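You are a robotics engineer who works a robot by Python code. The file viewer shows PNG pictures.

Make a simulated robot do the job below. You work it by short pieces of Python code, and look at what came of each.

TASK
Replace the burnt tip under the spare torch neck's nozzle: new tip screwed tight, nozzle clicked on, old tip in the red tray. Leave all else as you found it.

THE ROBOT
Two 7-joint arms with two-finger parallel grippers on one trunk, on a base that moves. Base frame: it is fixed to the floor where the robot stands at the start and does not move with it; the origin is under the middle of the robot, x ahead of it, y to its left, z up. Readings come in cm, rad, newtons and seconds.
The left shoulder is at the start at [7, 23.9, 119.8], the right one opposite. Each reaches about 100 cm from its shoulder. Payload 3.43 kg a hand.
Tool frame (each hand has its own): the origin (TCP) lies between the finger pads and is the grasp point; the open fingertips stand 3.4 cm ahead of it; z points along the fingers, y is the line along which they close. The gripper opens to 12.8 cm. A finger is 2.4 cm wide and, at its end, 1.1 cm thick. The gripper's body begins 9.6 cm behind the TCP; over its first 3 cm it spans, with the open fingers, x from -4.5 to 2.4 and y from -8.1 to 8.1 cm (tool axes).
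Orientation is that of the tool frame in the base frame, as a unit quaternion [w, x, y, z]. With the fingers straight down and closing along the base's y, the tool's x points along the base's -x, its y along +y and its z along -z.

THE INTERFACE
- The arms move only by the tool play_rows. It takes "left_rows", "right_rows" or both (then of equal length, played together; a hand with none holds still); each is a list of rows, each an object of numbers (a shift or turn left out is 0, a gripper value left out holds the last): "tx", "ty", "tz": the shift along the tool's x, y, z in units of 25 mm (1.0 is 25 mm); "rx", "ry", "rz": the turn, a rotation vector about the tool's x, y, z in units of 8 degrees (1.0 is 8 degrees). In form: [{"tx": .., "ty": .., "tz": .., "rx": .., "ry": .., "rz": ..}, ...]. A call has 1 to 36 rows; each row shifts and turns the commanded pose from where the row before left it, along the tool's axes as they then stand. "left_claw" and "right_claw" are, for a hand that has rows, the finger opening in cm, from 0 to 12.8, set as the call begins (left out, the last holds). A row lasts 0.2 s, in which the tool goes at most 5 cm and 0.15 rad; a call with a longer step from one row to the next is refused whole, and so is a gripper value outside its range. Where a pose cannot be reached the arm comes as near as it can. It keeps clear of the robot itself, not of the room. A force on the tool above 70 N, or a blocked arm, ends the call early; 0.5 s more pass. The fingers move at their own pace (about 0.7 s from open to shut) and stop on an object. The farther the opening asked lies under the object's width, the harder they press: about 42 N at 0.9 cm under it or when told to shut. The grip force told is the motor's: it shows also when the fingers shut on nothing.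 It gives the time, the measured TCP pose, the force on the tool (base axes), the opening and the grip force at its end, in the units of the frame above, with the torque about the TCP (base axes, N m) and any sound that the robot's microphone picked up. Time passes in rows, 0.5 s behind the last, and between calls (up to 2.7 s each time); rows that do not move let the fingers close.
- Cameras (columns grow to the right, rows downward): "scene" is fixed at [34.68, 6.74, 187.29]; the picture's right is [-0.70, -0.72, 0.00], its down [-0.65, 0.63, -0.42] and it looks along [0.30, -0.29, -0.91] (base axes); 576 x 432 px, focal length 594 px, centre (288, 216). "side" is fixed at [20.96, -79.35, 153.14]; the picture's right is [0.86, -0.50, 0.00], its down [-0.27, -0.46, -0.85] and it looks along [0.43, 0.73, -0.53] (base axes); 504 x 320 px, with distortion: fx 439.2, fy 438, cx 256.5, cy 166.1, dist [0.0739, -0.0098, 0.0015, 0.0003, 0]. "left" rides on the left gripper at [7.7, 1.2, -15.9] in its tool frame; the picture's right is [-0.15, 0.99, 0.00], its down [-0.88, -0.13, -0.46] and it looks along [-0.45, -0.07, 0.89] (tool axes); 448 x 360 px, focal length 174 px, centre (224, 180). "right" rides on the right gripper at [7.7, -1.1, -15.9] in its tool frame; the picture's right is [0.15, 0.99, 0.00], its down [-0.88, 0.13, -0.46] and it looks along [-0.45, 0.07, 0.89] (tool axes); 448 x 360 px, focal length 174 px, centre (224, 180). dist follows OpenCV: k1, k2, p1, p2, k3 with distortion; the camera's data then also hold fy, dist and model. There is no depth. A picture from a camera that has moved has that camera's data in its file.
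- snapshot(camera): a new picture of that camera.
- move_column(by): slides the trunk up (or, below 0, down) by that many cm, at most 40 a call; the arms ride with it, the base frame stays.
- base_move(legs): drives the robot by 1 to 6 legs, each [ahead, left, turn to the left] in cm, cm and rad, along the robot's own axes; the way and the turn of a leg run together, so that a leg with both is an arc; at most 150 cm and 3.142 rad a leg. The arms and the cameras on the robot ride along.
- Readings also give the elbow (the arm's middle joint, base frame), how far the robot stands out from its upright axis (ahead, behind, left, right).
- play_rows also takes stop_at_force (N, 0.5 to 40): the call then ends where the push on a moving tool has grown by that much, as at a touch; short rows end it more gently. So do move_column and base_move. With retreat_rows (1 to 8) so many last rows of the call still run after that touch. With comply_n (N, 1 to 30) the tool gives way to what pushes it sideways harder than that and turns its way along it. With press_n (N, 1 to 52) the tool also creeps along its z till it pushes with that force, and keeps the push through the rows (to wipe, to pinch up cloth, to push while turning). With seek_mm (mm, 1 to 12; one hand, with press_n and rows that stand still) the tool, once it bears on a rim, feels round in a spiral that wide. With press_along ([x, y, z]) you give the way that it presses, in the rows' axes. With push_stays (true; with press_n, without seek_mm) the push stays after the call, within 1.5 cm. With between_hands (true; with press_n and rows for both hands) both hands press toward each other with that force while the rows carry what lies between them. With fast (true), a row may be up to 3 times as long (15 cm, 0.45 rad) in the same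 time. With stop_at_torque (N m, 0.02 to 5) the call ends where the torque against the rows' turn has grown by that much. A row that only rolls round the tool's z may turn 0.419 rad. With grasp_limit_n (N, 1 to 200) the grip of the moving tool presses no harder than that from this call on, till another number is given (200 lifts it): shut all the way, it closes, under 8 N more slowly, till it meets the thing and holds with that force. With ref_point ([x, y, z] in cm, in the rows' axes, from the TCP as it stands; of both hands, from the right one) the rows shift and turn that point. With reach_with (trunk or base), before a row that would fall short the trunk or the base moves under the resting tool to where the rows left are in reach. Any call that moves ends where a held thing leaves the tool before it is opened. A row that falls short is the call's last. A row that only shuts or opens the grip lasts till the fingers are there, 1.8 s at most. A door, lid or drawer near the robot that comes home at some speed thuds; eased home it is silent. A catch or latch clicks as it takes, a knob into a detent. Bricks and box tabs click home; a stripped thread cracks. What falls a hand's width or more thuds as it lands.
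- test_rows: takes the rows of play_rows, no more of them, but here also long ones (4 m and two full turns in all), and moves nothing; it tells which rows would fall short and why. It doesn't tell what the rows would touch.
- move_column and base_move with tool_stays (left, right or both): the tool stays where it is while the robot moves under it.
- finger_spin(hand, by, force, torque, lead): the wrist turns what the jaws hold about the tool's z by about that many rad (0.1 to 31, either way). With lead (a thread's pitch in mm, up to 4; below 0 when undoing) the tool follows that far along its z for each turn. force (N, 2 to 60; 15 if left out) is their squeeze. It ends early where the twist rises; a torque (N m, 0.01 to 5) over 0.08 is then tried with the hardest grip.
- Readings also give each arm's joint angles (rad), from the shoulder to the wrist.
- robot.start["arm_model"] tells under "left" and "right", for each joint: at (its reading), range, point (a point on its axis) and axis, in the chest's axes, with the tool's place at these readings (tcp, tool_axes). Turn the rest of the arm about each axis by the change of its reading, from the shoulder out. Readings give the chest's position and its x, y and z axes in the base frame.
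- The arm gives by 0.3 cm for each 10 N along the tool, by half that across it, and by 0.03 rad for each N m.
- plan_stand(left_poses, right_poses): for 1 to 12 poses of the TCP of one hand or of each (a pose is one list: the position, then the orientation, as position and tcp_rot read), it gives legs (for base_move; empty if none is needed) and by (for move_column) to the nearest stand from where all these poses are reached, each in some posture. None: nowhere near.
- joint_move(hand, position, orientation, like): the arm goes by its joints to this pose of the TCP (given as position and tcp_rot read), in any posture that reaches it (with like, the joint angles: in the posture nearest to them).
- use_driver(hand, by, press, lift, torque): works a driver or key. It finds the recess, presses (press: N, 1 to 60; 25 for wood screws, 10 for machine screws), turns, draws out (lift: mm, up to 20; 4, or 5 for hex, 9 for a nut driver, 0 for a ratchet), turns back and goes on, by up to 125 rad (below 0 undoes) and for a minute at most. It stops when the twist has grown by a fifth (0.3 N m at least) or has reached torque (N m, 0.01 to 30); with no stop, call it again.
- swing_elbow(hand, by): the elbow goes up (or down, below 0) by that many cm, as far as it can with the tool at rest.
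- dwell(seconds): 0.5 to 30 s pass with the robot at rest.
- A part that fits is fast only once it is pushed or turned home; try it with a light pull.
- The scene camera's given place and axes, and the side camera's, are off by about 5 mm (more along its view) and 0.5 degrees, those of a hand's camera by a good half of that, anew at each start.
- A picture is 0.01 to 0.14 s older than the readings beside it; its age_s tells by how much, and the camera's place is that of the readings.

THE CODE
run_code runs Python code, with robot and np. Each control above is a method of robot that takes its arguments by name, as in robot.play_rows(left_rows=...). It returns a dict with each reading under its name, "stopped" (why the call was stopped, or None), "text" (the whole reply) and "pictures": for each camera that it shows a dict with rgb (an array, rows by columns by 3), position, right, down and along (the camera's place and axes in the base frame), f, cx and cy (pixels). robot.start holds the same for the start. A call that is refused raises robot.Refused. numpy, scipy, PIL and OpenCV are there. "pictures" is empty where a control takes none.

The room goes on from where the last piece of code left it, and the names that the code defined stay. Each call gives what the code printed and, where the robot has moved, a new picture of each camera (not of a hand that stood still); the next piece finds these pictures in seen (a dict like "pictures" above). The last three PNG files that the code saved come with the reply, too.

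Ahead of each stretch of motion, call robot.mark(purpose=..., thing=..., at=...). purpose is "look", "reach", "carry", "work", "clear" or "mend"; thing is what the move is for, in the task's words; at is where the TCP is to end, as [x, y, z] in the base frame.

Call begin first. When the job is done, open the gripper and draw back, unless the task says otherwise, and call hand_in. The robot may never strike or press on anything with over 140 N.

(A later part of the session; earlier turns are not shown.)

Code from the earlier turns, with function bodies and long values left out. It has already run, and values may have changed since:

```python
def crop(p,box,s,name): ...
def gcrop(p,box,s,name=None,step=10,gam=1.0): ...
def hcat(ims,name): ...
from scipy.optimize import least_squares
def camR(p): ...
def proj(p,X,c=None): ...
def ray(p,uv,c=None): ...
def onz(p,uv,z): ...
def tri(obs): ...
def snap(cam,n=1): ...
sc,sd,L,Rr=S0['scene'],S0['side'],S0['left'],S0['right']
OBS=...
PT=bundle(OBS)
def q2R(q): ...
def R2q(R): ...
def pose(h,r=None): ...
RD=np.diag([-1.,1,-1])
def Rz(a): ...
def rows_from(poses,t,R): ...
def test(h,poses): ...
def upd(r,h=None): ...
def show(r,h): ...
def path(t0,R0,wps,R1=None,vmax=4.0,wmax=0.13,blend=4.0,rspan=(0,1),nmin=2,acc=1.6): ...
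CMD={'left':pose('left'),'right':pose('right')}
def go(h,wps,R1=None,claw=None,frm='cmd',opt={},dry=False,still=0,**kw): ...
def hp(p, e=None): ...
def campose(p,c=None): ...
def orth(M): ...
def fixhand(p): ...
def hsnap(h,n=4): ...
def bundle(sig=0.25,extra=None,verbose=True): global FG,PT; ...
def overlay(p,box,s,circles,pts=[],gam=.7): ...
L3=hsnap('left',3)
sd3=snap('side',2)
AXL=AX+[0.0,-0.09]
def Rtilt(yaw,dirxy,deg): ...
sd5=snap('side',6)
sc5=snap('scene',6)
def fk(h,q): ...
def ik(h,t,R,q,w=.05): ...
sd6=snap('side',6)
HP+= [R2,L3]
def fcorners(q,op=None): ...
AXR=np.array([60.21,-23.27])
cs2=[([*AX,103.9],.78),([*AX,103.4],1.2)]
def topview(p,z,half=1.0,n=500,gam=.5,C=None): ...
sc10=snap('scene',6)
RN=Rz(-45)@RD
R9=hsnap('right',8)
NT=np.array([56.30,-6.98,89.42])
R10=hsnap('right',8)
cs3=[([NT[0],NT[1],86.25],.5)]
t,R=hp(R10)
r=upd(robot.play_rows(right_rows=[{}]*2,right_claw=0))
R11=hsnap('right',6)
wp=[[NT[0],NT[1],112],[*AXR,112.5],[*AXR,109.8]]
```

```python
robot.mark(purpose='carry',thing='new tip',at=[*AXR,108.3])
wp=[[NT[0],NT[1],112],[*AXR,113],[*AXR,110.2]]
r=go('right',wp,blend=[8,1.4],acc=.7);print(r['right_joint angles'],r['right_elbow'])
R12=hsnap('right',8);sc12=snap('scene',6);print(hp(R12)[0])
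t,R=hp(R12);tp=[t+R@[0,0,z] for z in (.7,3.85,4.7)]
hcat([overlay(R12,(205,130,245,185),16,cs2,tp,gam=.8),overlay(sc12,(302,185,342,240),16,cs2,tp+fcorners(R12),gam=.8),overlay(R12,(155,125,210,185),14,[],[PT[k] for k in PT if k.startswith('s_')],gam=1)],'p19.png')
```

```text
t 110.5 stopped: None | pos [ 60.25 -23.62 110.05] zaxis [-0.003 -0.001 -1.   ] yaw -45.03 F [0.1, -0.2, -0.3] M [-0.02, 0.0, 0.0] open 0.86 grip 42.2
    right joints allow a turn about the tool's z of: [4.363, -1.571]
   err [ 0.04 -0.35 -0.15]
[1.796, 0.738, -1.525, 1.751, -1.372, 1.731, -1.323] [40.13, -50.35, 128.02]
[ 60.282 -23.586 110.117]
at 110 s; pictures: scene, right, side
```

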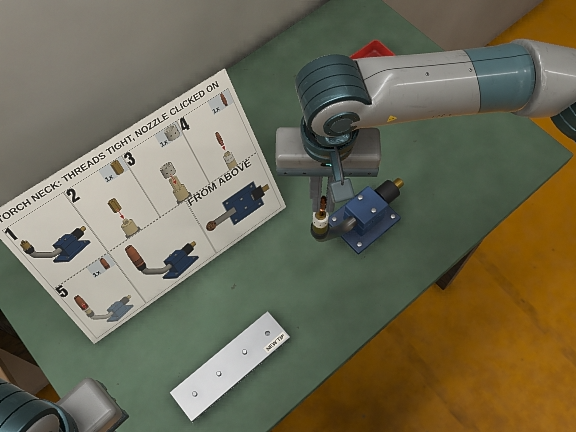

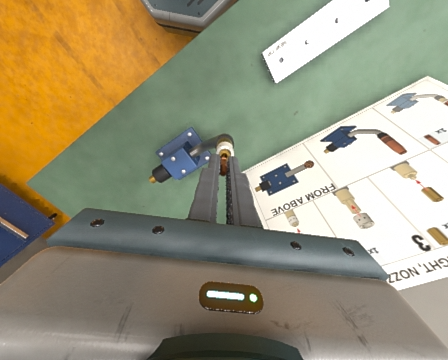

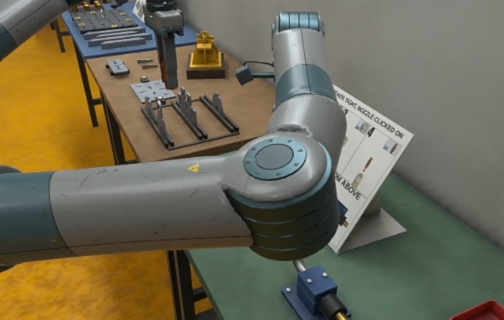

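View /workdir/runs/start0/p19.png

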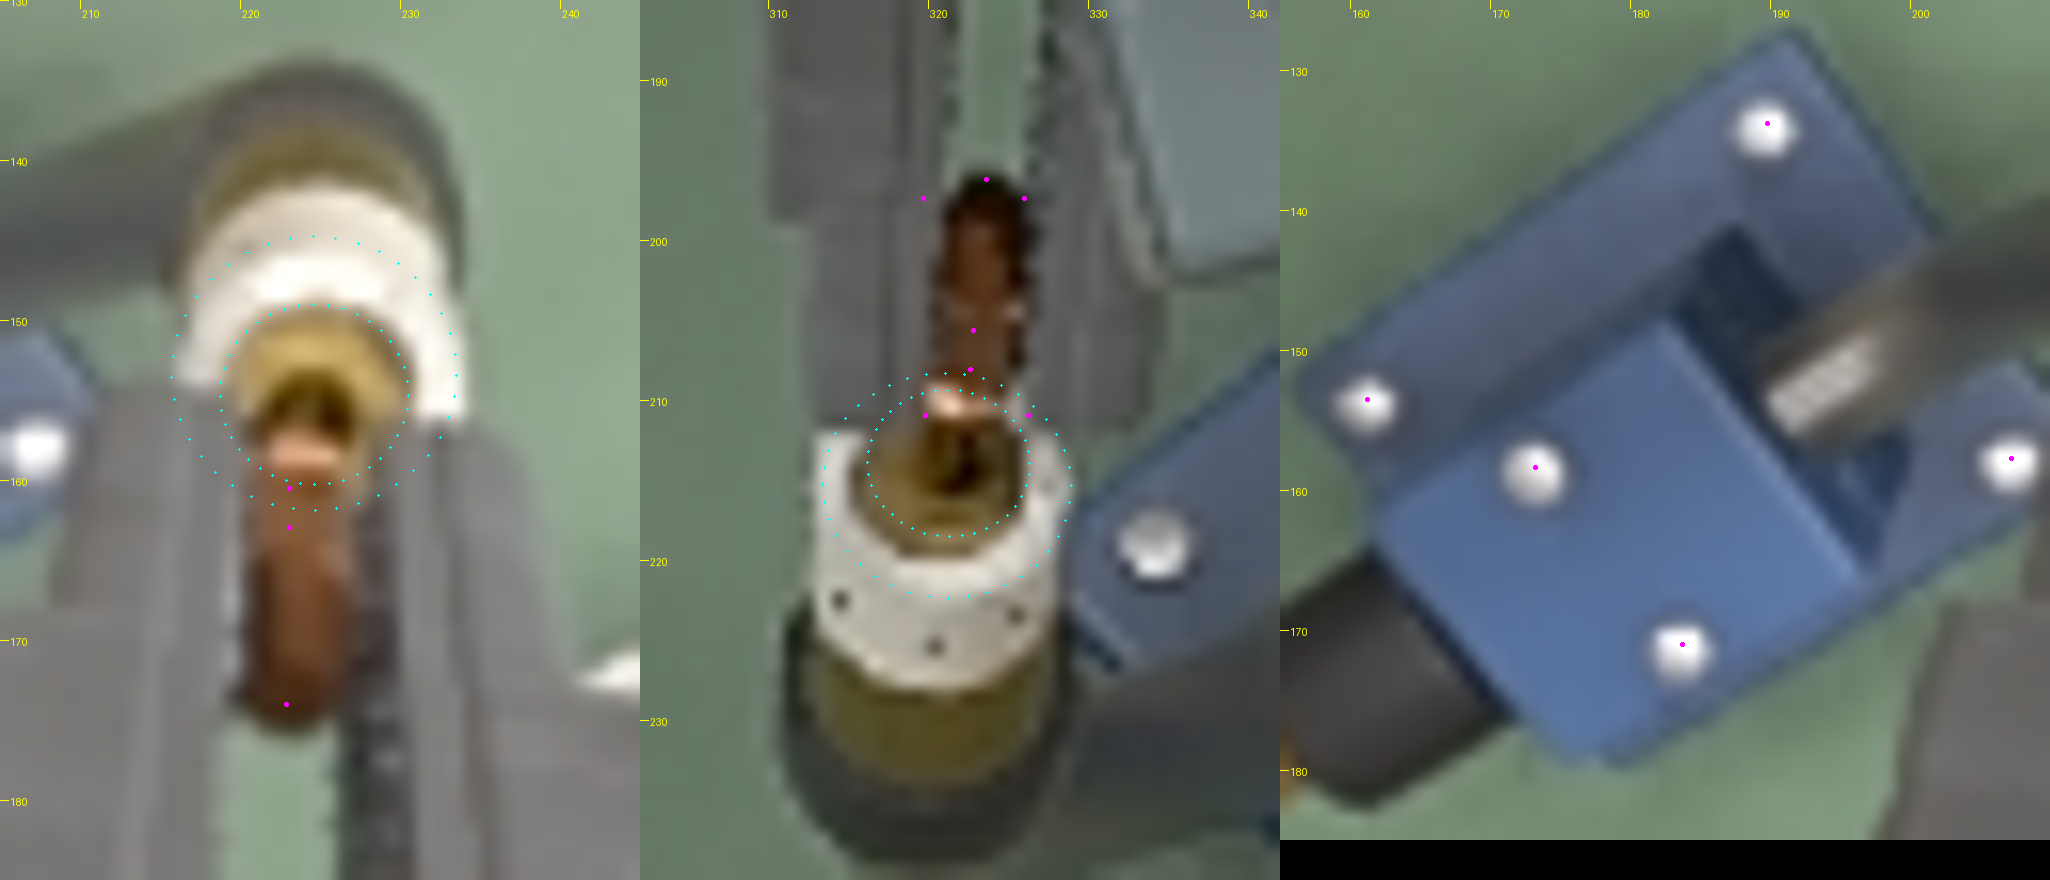

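```python
def refit(p,obs,sig=.2):
    def f(e):
        p['e']=e.copy();return np.r_[e/[.05,.05,.05,.0015,.0015,.0015],np.concatenate([(proj(p,np.array(X))-uv)/sig for X,uv in obs])]
    s=least_squares(f,np.zeros(6),x_scale='jac');f(s.x);print('refit',hp(p)[0],np.round(s.fun[6:]*sig,2))
AX=np.array([60.21,-23.28]);HOLE=np.r_[AX,103.9];cs2=[(HOLE,.78),([*AX,103.4],1.2)]
refit(R12,[(PT['s_nl'],(189.6,134.2)),(PT['s_nr'],(161.2,153.8)),(PT['s_top_near'],(173.2,158.7)),(PT['s_top_far'],(183.6,171.4)),(PT['s_fl'],(207.1,158.0)),(HOLE,(224.7,154.9))])
t,R=hp(R12);print('hole in tool',R.T@(HOLE-t))
TIPE=np.array([.02,.02,4.7]);e=t+R@TIPE;d=HOLE-e;print(d)
c=CMD['right'][0];tgt=c+[d[0],d[1],d[2]+.4]
r=go('right',[c+[d[0],d[1],-.5],tgt],vmax=.5,acc=.4,blend=.2)
R13=hsnap('right',8);sc13=snap('scene',6);print(hp(R13)[0])
def look(Rp,scp,name):
    t,R=hp(Rp);tp=[t+R@[0,0,z] for z in (.7,3.85,4.7)]
    hcat([overlay(Rp,(205,130,245,185),14,cs2,tp,gam=.8),overlay(scp,(304,185,340,240),14,cs2,tp+fcorners(Rp),gam=.8),overlay(Rp,(155,125,210,185),9,[],[PT[k] for k in PT if k.startswith('s_')],gam=1)],name)
look(R13,sc13,'p20.png')
```

```text
refit [ 60.269 -23.568 110.105] [ 0.11 -0.09 -0.08 -0.02 -0.01 -0.03  0.09 -0.12  0.04 -0.01 -0.07  0.11]
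hole in tool [0.233 0.16  6.206]
[-0.053  0.252 -1.505]
t 111.7 stopped: None | pos [ 60.14 -23.29 108.97] zaxis [-0.003 -0.001 -1.   ] yaw -45.03 F [-0.6, 0.2, 0.5] M [0.0, 0.02, 0.02] open 0.86 grip 42.4
    right joints allow a turn about the tool's z of: [4.363, -1.571]
   err [-0.017 -0.272 -0.125]
[ 60.206 -23.254 108.938]
at 112 s; pictures: scene, right, side, p20.png
```

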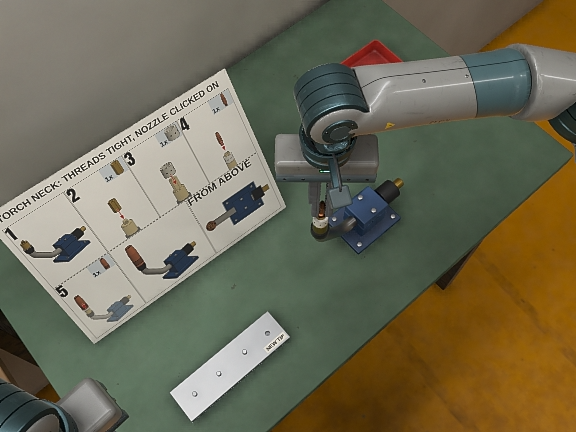

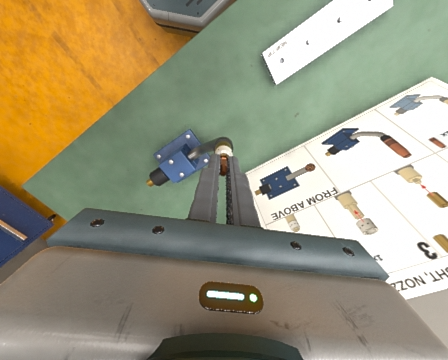

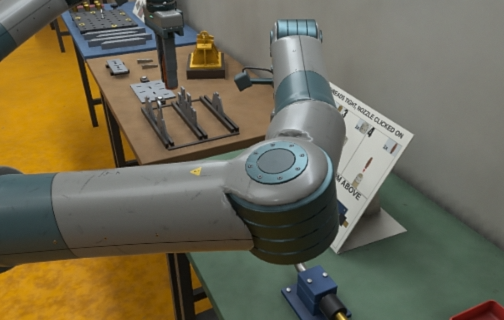

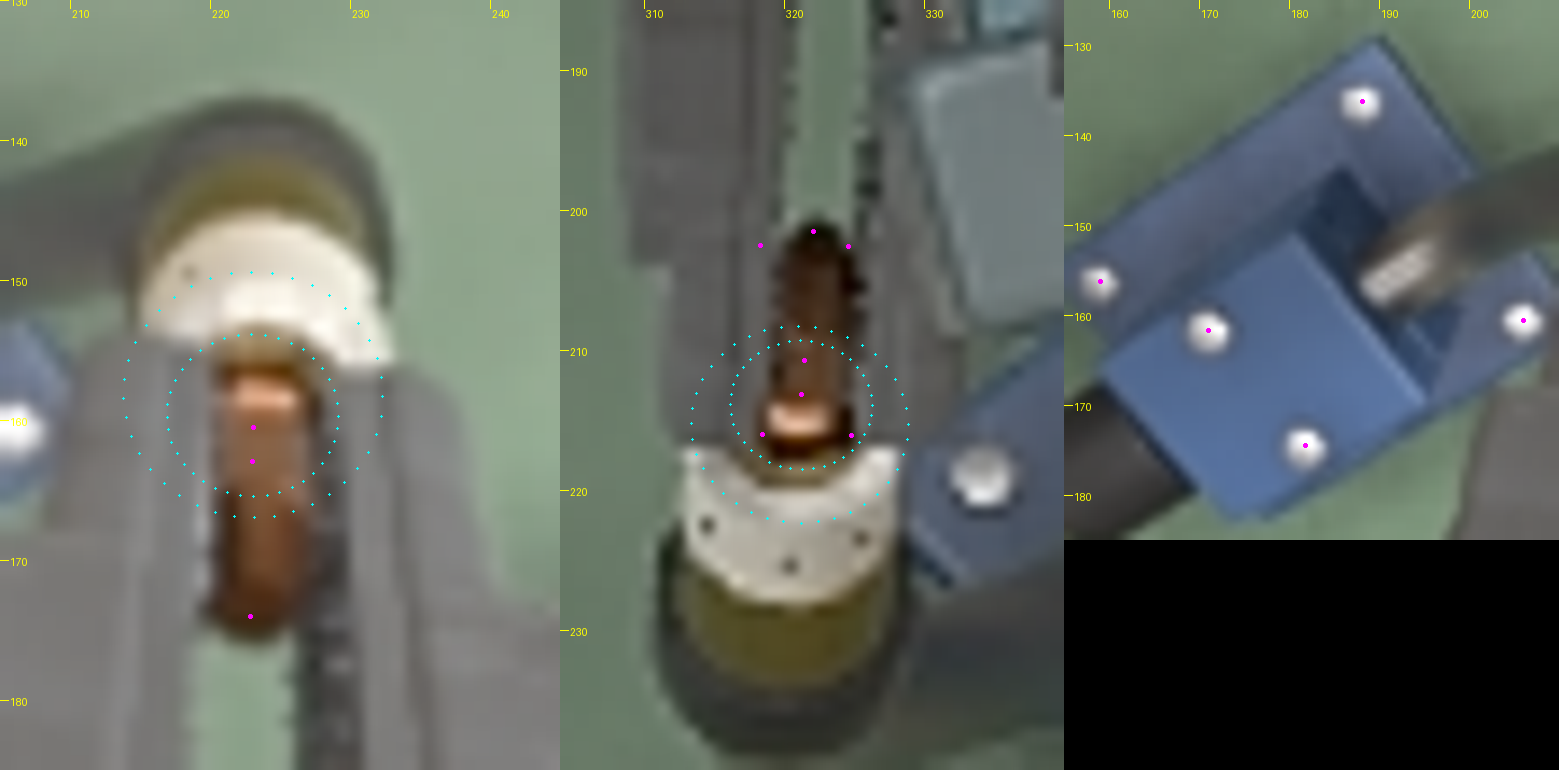

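```python
r=upd(robot.play_rows(right_rows=[{'tz':.04}]*10,stop_at_force=3));show(r,'right')
R14=hsnap('right',8);sc14=snap('scene',6);print(hp(R14)[0])
look(R14,sc14,'p21.png')
```

```text
t 113.5 stopped: stopped in row 7 (right hand): the force on the tool changed by as much as was asked; the commanded pose now lies on the row's line, as far along as the tool got | pos [ 60.25 -23.34 108.64] zaxis [-0.002  0.001 -1.   ] yaw -45.03 F [0.4, -0.2, 0.9] M [0.01, -0.01, 0.02] open 0.86 grip 42.1
    right joints allow a turn about the tool's z of: [4.363, -1.571]
    stopped in row 7 (right hand): the force on the tool changed by as much as was asked; the commanded pose now lies on the row's line, as far along as the tool got
[ 60.255 -23.307 108.67 ]
at 113 s; pictures: scene, right, side, p21.png
```

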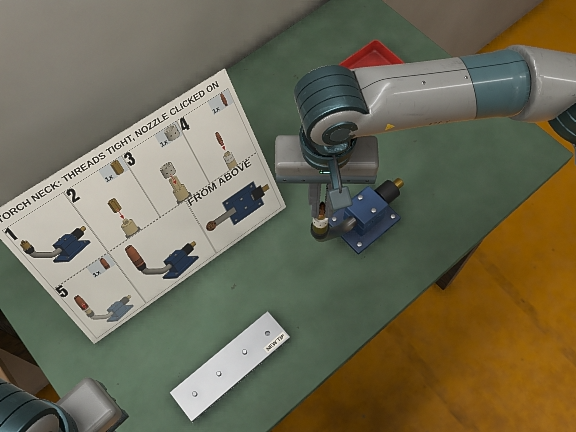

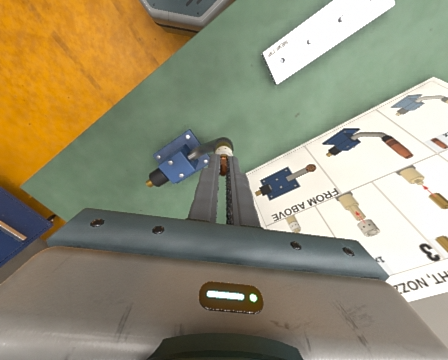

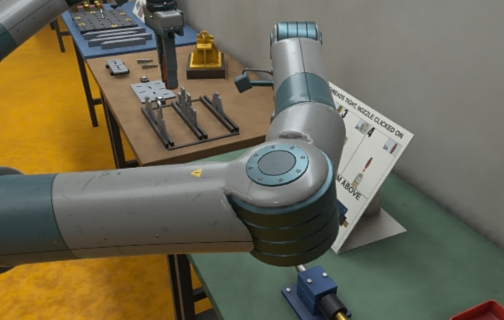

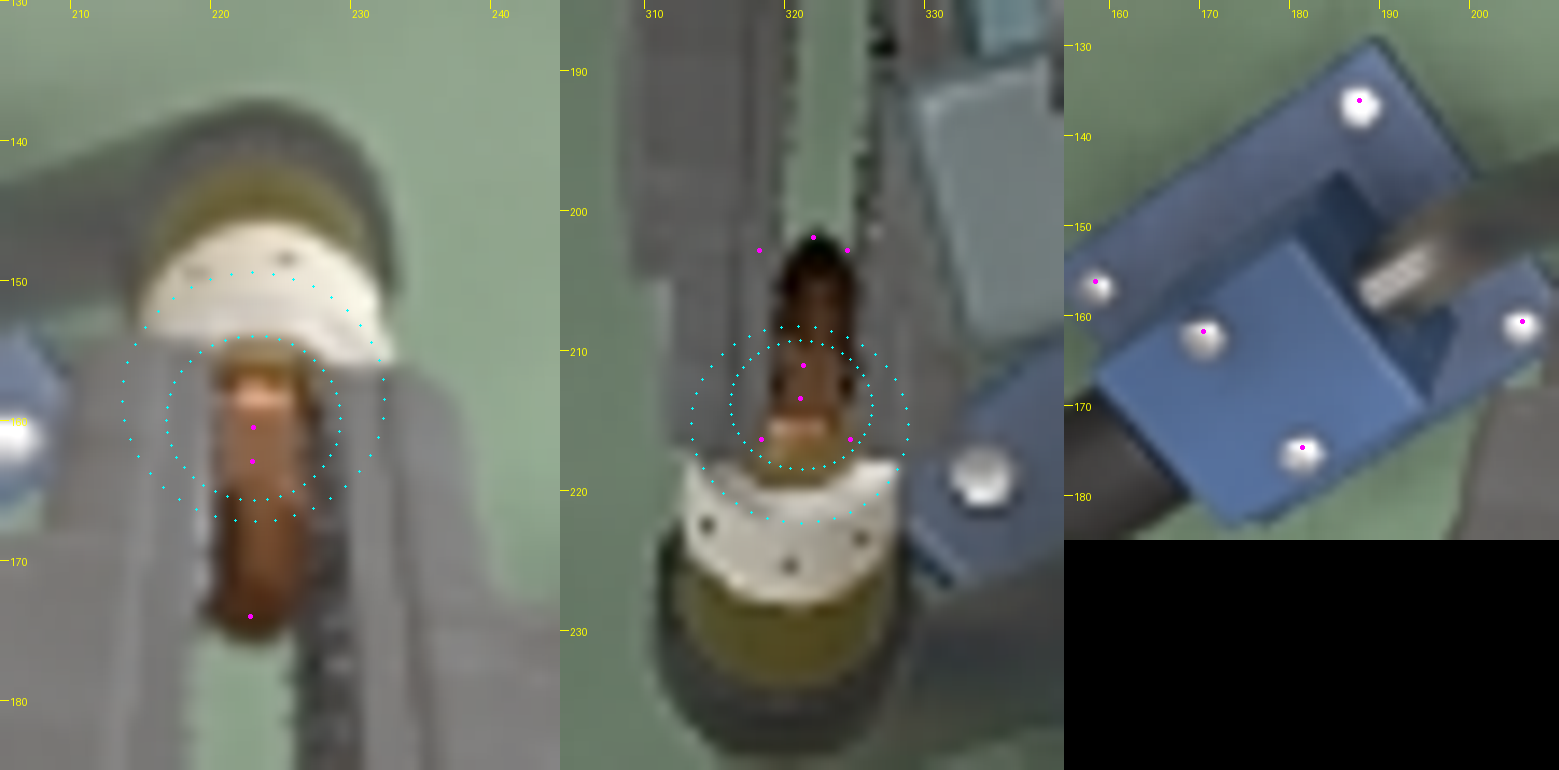

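```python
robot.mark(purpose='work',thing='new tip',at=[*AX,108.3])
r=upd(robot.play_rows(right_rows=[{}]*3,press_n=8,seek_mm=2));show(r,'right')
R15=hsnap('right',8);sc15=snap('scene',6);print(hp(R15)[0])
look(R15,sc15,'p22.png')
```

```text
t 130.3 stopped: stopped in row 3 (right hand): it sank and bears again, or is held from two sides; the commanded pose is now the measured one | pos [ 60.31 -23.35 108.3 ] zaxis [ 0.007  0.001 -1.   ] yaw -45.39 F [3.5, 2.4, 0.8] M [-0.01, 0.01, -0.03] open 0.86 grip 41.8
    right joints allow a turn about the tool's z of: [4.363, -1.571]
    the right tool went since the first touch: [0.16, -0.15, -0.37]
    stopped in row 3 (right hand): it sank and bears again, or is held from two sides; the commanded pose is now the measured one
[ 60.294 -23.402 108.29 ]
at 130 s; pictures: scene, right, side, p22.png
```

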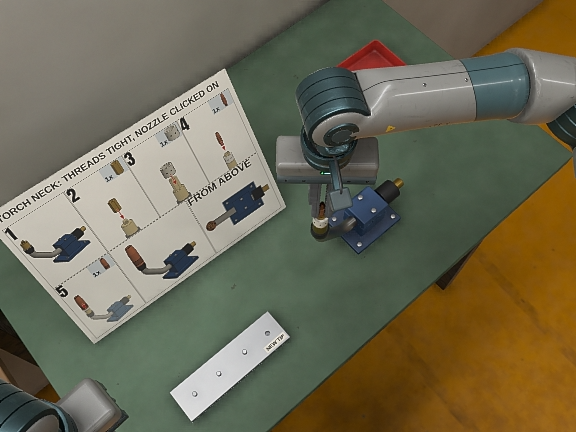

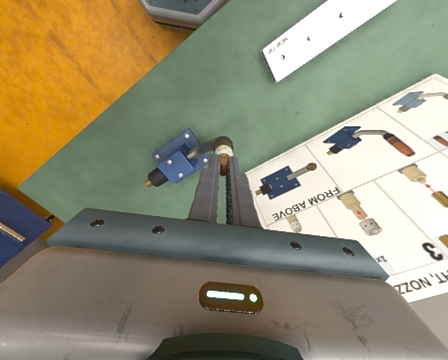

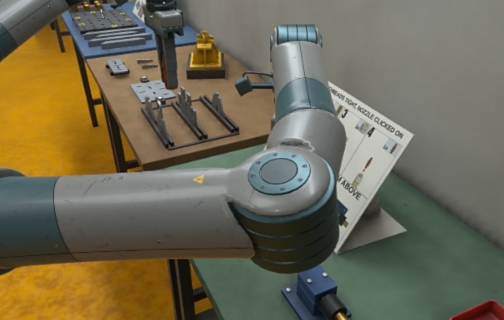

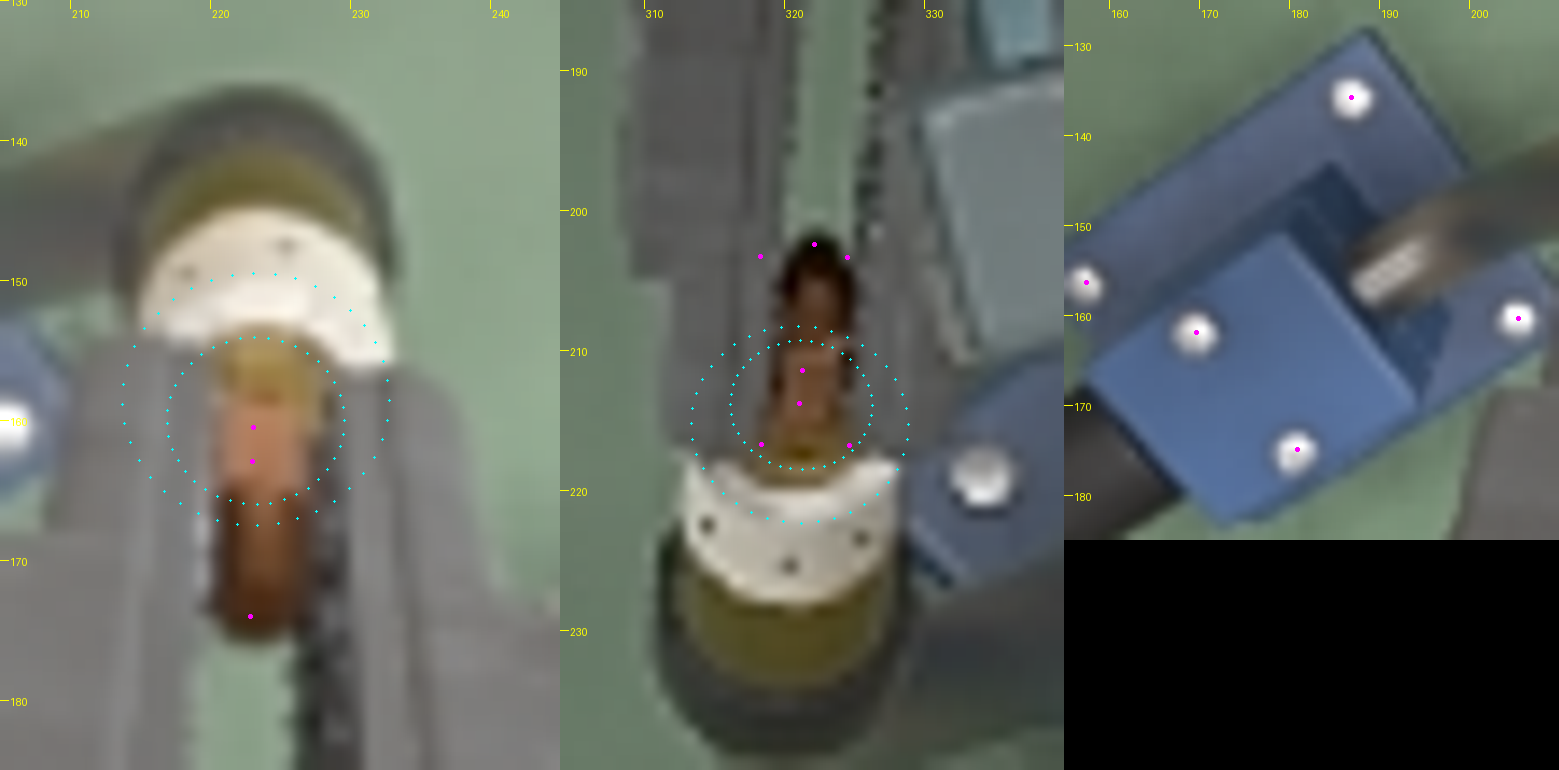

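```python
robot.mark(purpose='work',thing='new tip',at=[60.3,-23.35,108.2])
rows=[{'ty':.02,'rz':.8},{'rz':1.8}]+[{'rz':2.4}]*9+[{'rz':1.5},{'rz':.6}]
r=upd(robot.play_rows(right_rows=rows,press_n=5,stop_at_torque=0.15));show(r,'right')
R16=hsnap('right',8);sc16=snap('scene',4);print(hp(R16)[0])
look(R16,sc16,'p23.png')
```

```text
t 133.8 stopped: None | pos [ 60.12 -23.25 108.14] zaxis [ 0.005  0.004 -1.   ] yaw 104.54 F [-0.1, 3.7, 4.3] M [0.11, 0.08, 0.01] open 0.86 grip 41.8
    right joints allow a turn about the tool's z of: [0.698, -5.236]
[ 60.139 -23.18  108.095]
at 134 s; pictures: scene, right, side, p23.png
```

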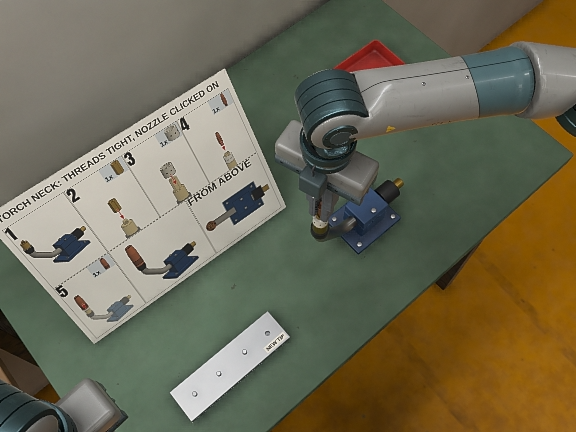

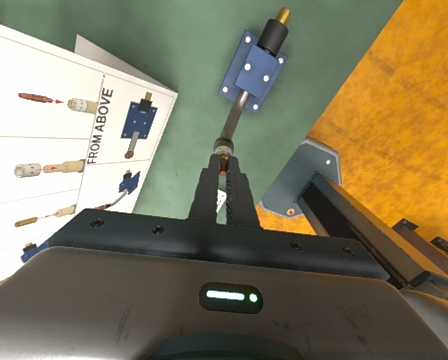

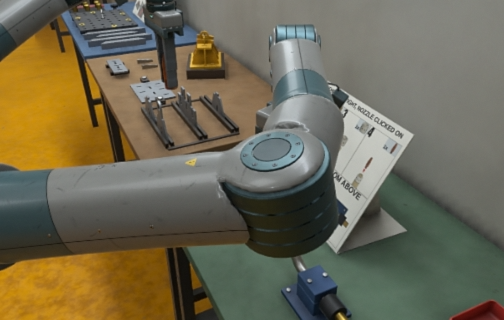

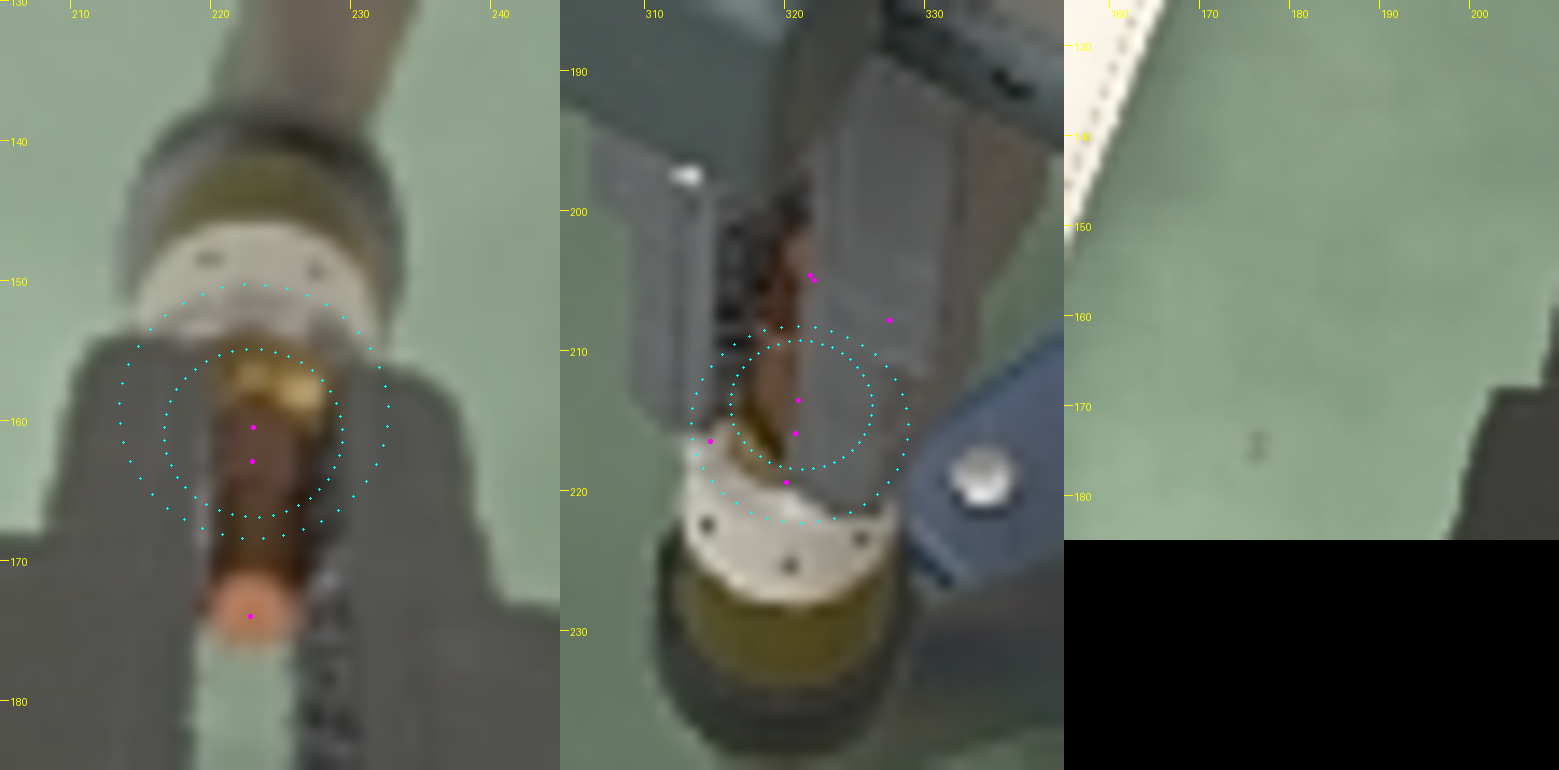

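```python
robot.mark(purpose='work',thing='new tip',at=[*AX,107.75])
r=upd(robot.finger_spin(hand='right',by=28,force=20,torque=0.35,lead=1.25));show(r,'right')
R17=hsnap('right',8);sc17=snap('scene',4);print(hp(R17)[0],r['right_joint angles'])
look(R17,sc17,'p24.png')
```

```text
t 200.7 stopped: it turns too hard, or the strokes slip, at about 0.28 N m | pos [ 60.17 -23.36 107.84] zaxis [ 0.002  0.008 -1.   ] yaw -115.32 F [-0.1, -0.3, -0.7] M [0.04, 0.01, -0.02] open 1.58 grip 0.0
    fingers rolled: 22.48
    strokes: 11
    stopped: it turns too hard, or the strokes slip, at about 0.28 N m
[ 60.247 -23.272 107.804] [1.492, 0.696, -1.133, 1.773, -1.553, 1.953, -0.065]
at 201 s; pictures: scene, right, side, p24.png
```

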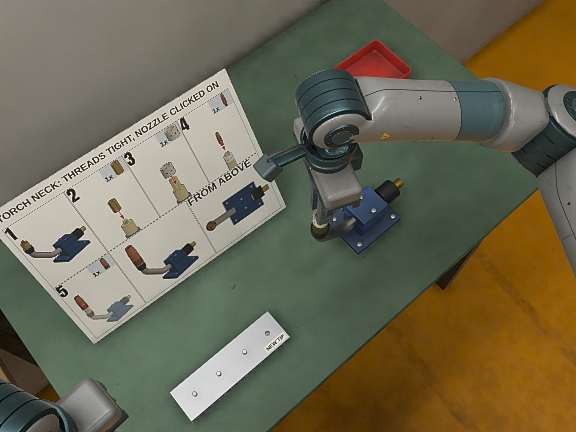

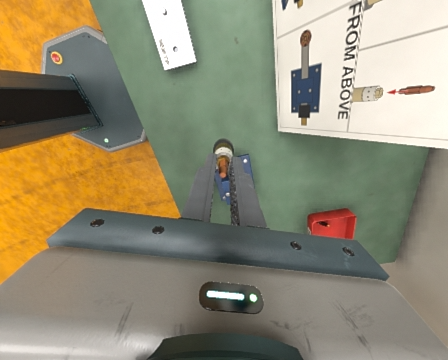

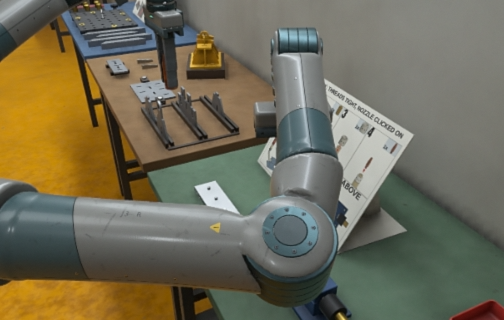

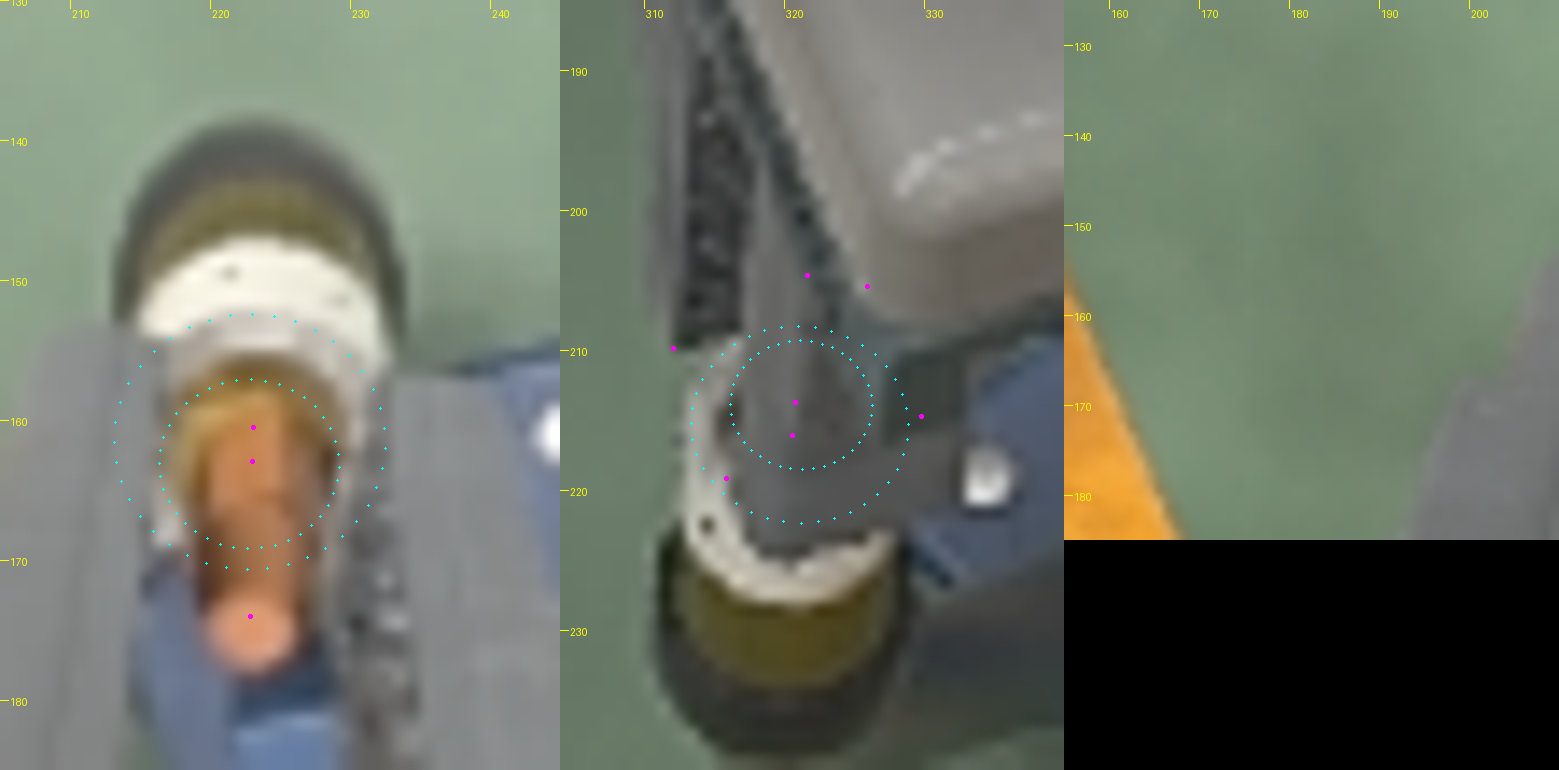

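```python
CMD['right']=hp(R17);t0,R0=CMD['right']
robot.mark(purpose='clear',thing='new tip',at=[56,-58,108])
r=go('right',[t0+[0,0,5.5],t0+[0,-1.5,7]],Rz(-85)@RD,claw=3.5,vmax=2.5,acc=1.0,blend=1,rspan=(.1,1),wmax=.14);print(r['right_joint angles'],r['right_elbow'])
sc18=snap('scene',8);R18=hsnap('right',6)
tk=[[*AX,z] for z in (104,105,106,107,107.5)]
hcat([overlay(p,(308,195,334,232),20,[],tk,gam=.8) for p in (sc5,sc18)]+[overlay(R18,(217,123,243,160),20,[],tk,gam=.8)],'p25.png')
```

```text
t 202.6 stopped: None | pos [ 60.34 -24.83 114.72] zaxis [-0.003  0.003 -1.   ] yaw -84.89 F [0.8, -0.4, 0.3] M [-0.01, -0.04, 0.03] open 3.51 grip 0.1
    right joints allow a turn about the tool's z of: [3.665, -2.269]
   err [ 0.093 -0.058 -0.084]
[1.84, 0.737, -1.464, 1.695, -1.332, 1.824, -0.66] [39.59, -50.55, 129.39]
at 203 s; pictures: scene, right, side, p25.png
```

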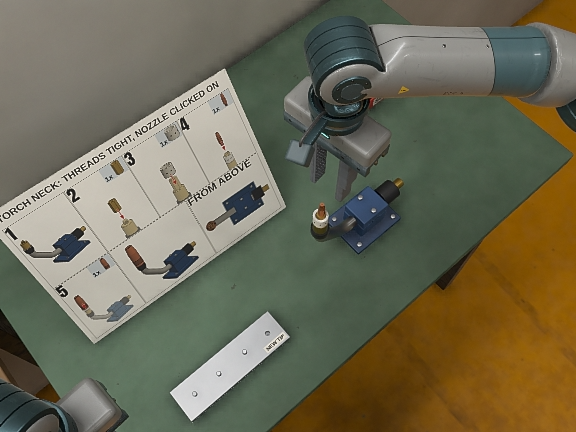

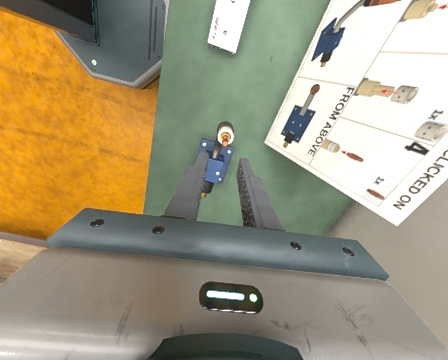

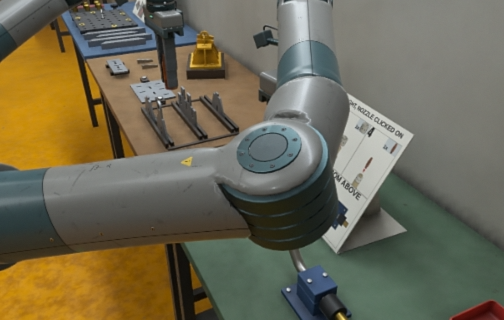

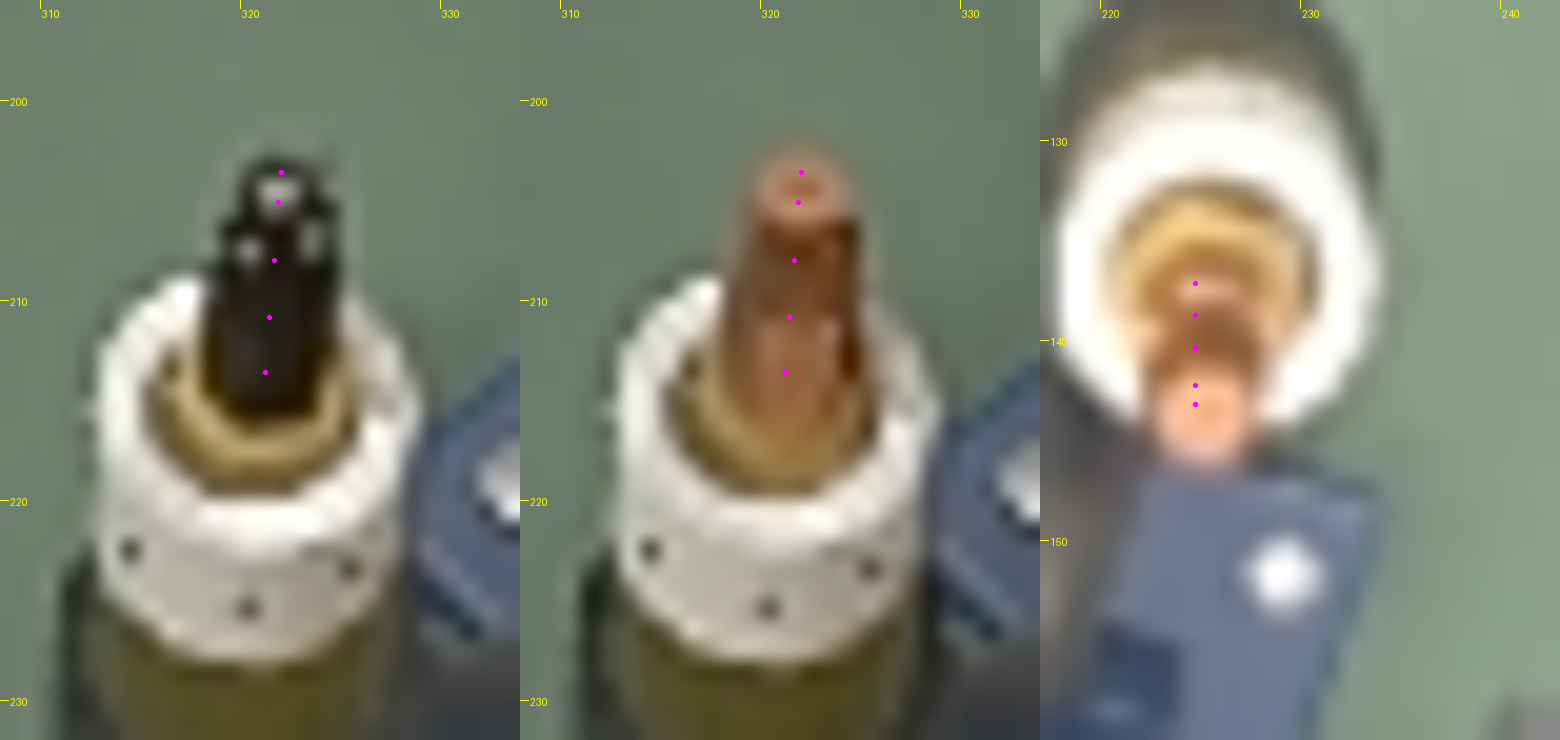

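```python
pr=path(*CMD['right'],[[58,-42,114],[54,-60,104]],Rz(-60)@RD,blend=8)
pl=path(*CMD['left'],[[*AXL,115.5],[*AXL,113.2]],blend=2)
n=max(len(pr),len(pl));pr+=[pr[-1]]*(n-len(pr));pl=[CMD['left']]*(n-len(pl))+pl
rr,rl=rows_from(pr,*CMD['right']),rows_from(pl,*CMD['left'])
tx=robot.test_rows(left_rows=rl,right_rows=rr)['text'];print(n,tx)
if tx.startswith('every'):
    robot.mark(purpose='carry',thing='nozzle',at=[*AXL,106])
    r=upd(robot.play_rows(left_rows=rl,right_rows=rr,right_claw=8));CMD['left']=pl[-1];CMD['right']=pr[-1];show(r,'left');show(r,'right')
    L6=hsnap('left',6);sd19=snap('side',8);print(hp(L6)[0])
    t3,R3_=hp(L3);NTOP=R3_.T@(PT['noztop']-t3);NBOT=R3_.T@(PT['noztop']-[0,0,8.8]-t3);print(NTOP,NBOT)
    t,R=hp(L6);cn=[(t+R@NTOP,1.13),(t+R@NBOT,1.47)];print(cn)
    hcat([overlay(sd5,(275,160,303,215),14,[],tk),overlay(sd19,(275,160,303,215),14,cn,tk),overlay(L6,(160,105,250,225),7,cn,[PT[k] for k in PT if k.startswith('s_')])],'p26.png')
```

```text
14 every row is in reach
t 207.0 stopped: None | pos [ 59.99 -23.16 113.35] zaxis [ 0.    -0.002 -1.   ] yaw -0.0 F [-0.4, -0.2, -1.4] M [0.01, 0.0, -0.03] open 3.09 grip 41.8
    left joints allow a turn about the tool's z of: [4.189, -1.92]
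    right joints allow a turn about the tool's z of: [4.712, -1.047]
t 207.0 stopped: None | pos [ 54.06 -60.02 103.99] zaxis [-0.001  0.003 -1.   ] yaw -59.85 F [0.3, 0.3, -0.1] M [-0.04, -0.04, 0.0] open 8.01 grip 0.1
    left joints allow a turn about the tool's z of: [4.189, -1.92]
    right joints allow a turn about the tool's z of: [4.712, -1.047]
[ 60.019 -23.163 113.301]
[-0.247 -0.035 -4.134] [-0.23   0.012  4.666]
[(array([ 60.267, -23.188, 117.435]), 1.13), (array([ 60.248, -23.162, 108.635]), 1.47)]
at 207 s; pictures: scene, right, left, side, p26.png
```

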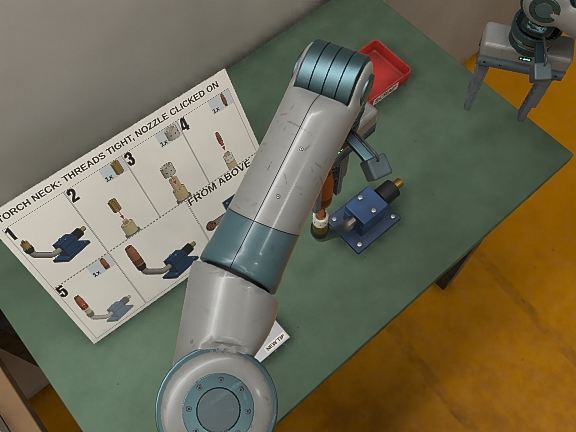

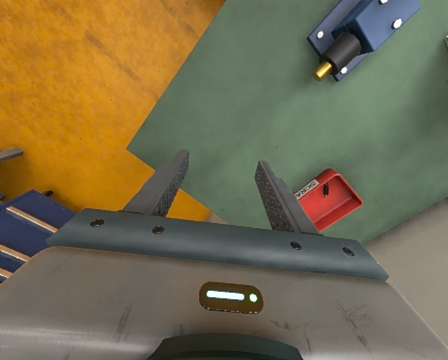

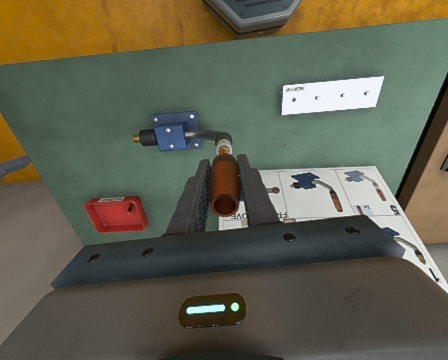

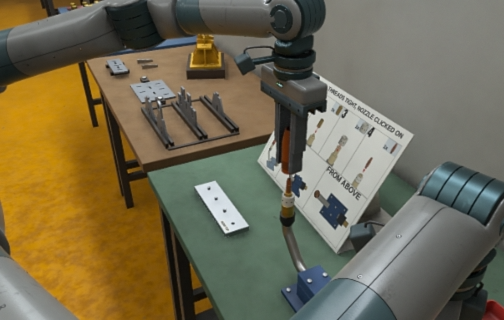

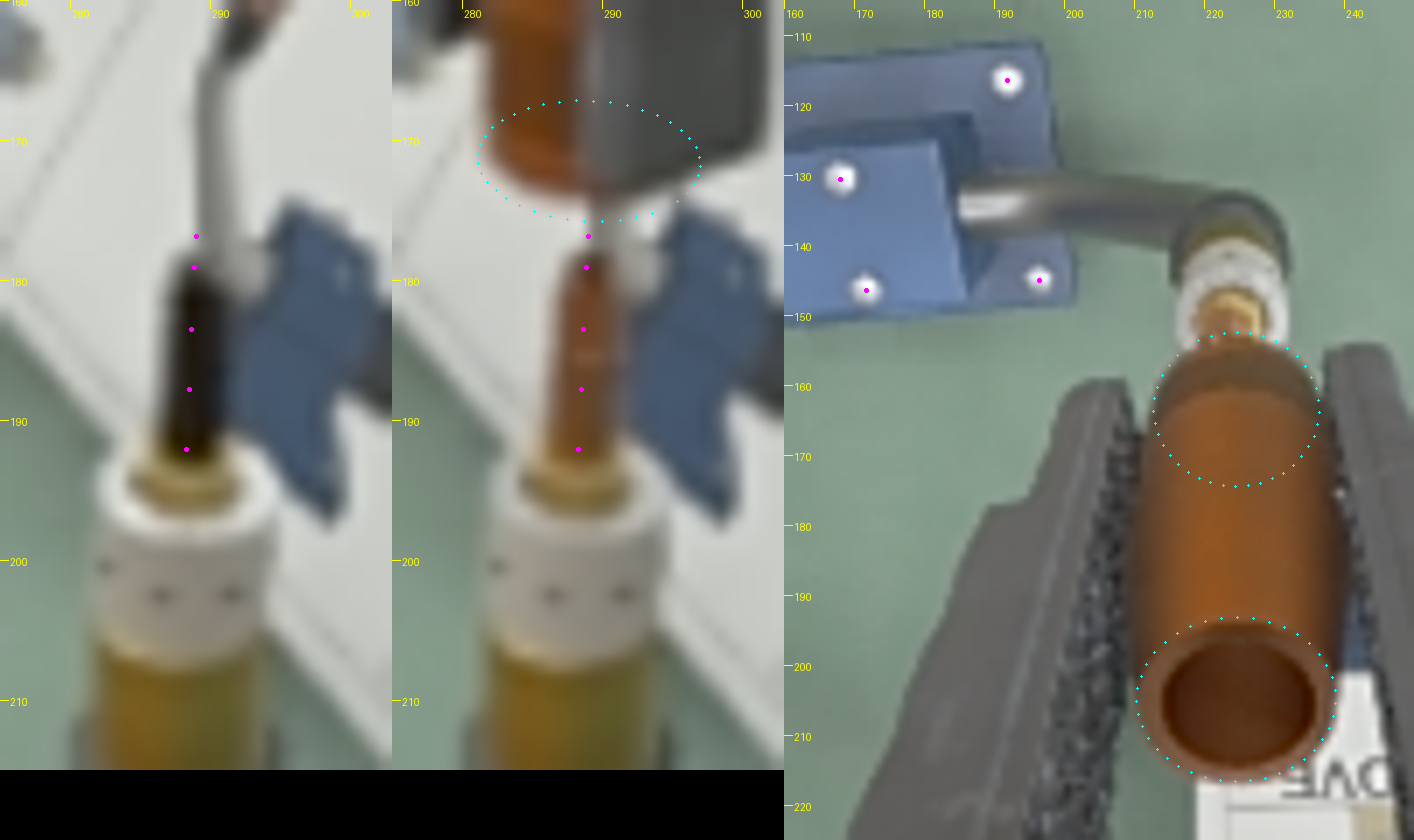

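```python
robot.mark(purpose='carry',thing='nozzle',at=[59.97,-23.29,103.6])
c=CMD['left'][0];d=np.array([-.04,-.12,0])
r=go('left',[c+d+[0,0,-1.5],c+d+[0,0,-9.7]],vmax=.5,acc=.5,blend=.5,opt=dict(stop_at_force=4))
L7=hsnap('left',4);sd20=snap('side',4);print(hp(L7)[0])
hcat([overlay(sd3,(270,150,310,230),10,[]),overlay(sd20,(270,150,310,230),10,[]),overlay(L7,(160,105,250,225),7,[],[PT[k] for k in PT if k.startswith('s_')])],'p27.png')
```

```text
t 211.2 stopped: stopped in row 19 (left hand): the force on the tool changed by as much as was asked; the commanded pose now lies on the row's line, as far along as the tool got | pos [ 59.98 -23.27 105.72] zaxis [ 0.    -0.002 -1.   ] yaw -0.0 F [-0.8, -0.6, -1.9] M [0.02, -0.02, 0.02] open 3.09 grip 42.1
    left joints allow a turn about the tool's z of: [4.189, -1.745]
    stopped in row 19 (left hand): the force on the tool changed by as much as was asked; the commanded pose now lies on the row's line, as far along as the tool got
   err [-0.15  0.24  2.22]
[ 60.01  -23.244 105.706]
at 211 s; pictures: scene, left, side, p27.png
```

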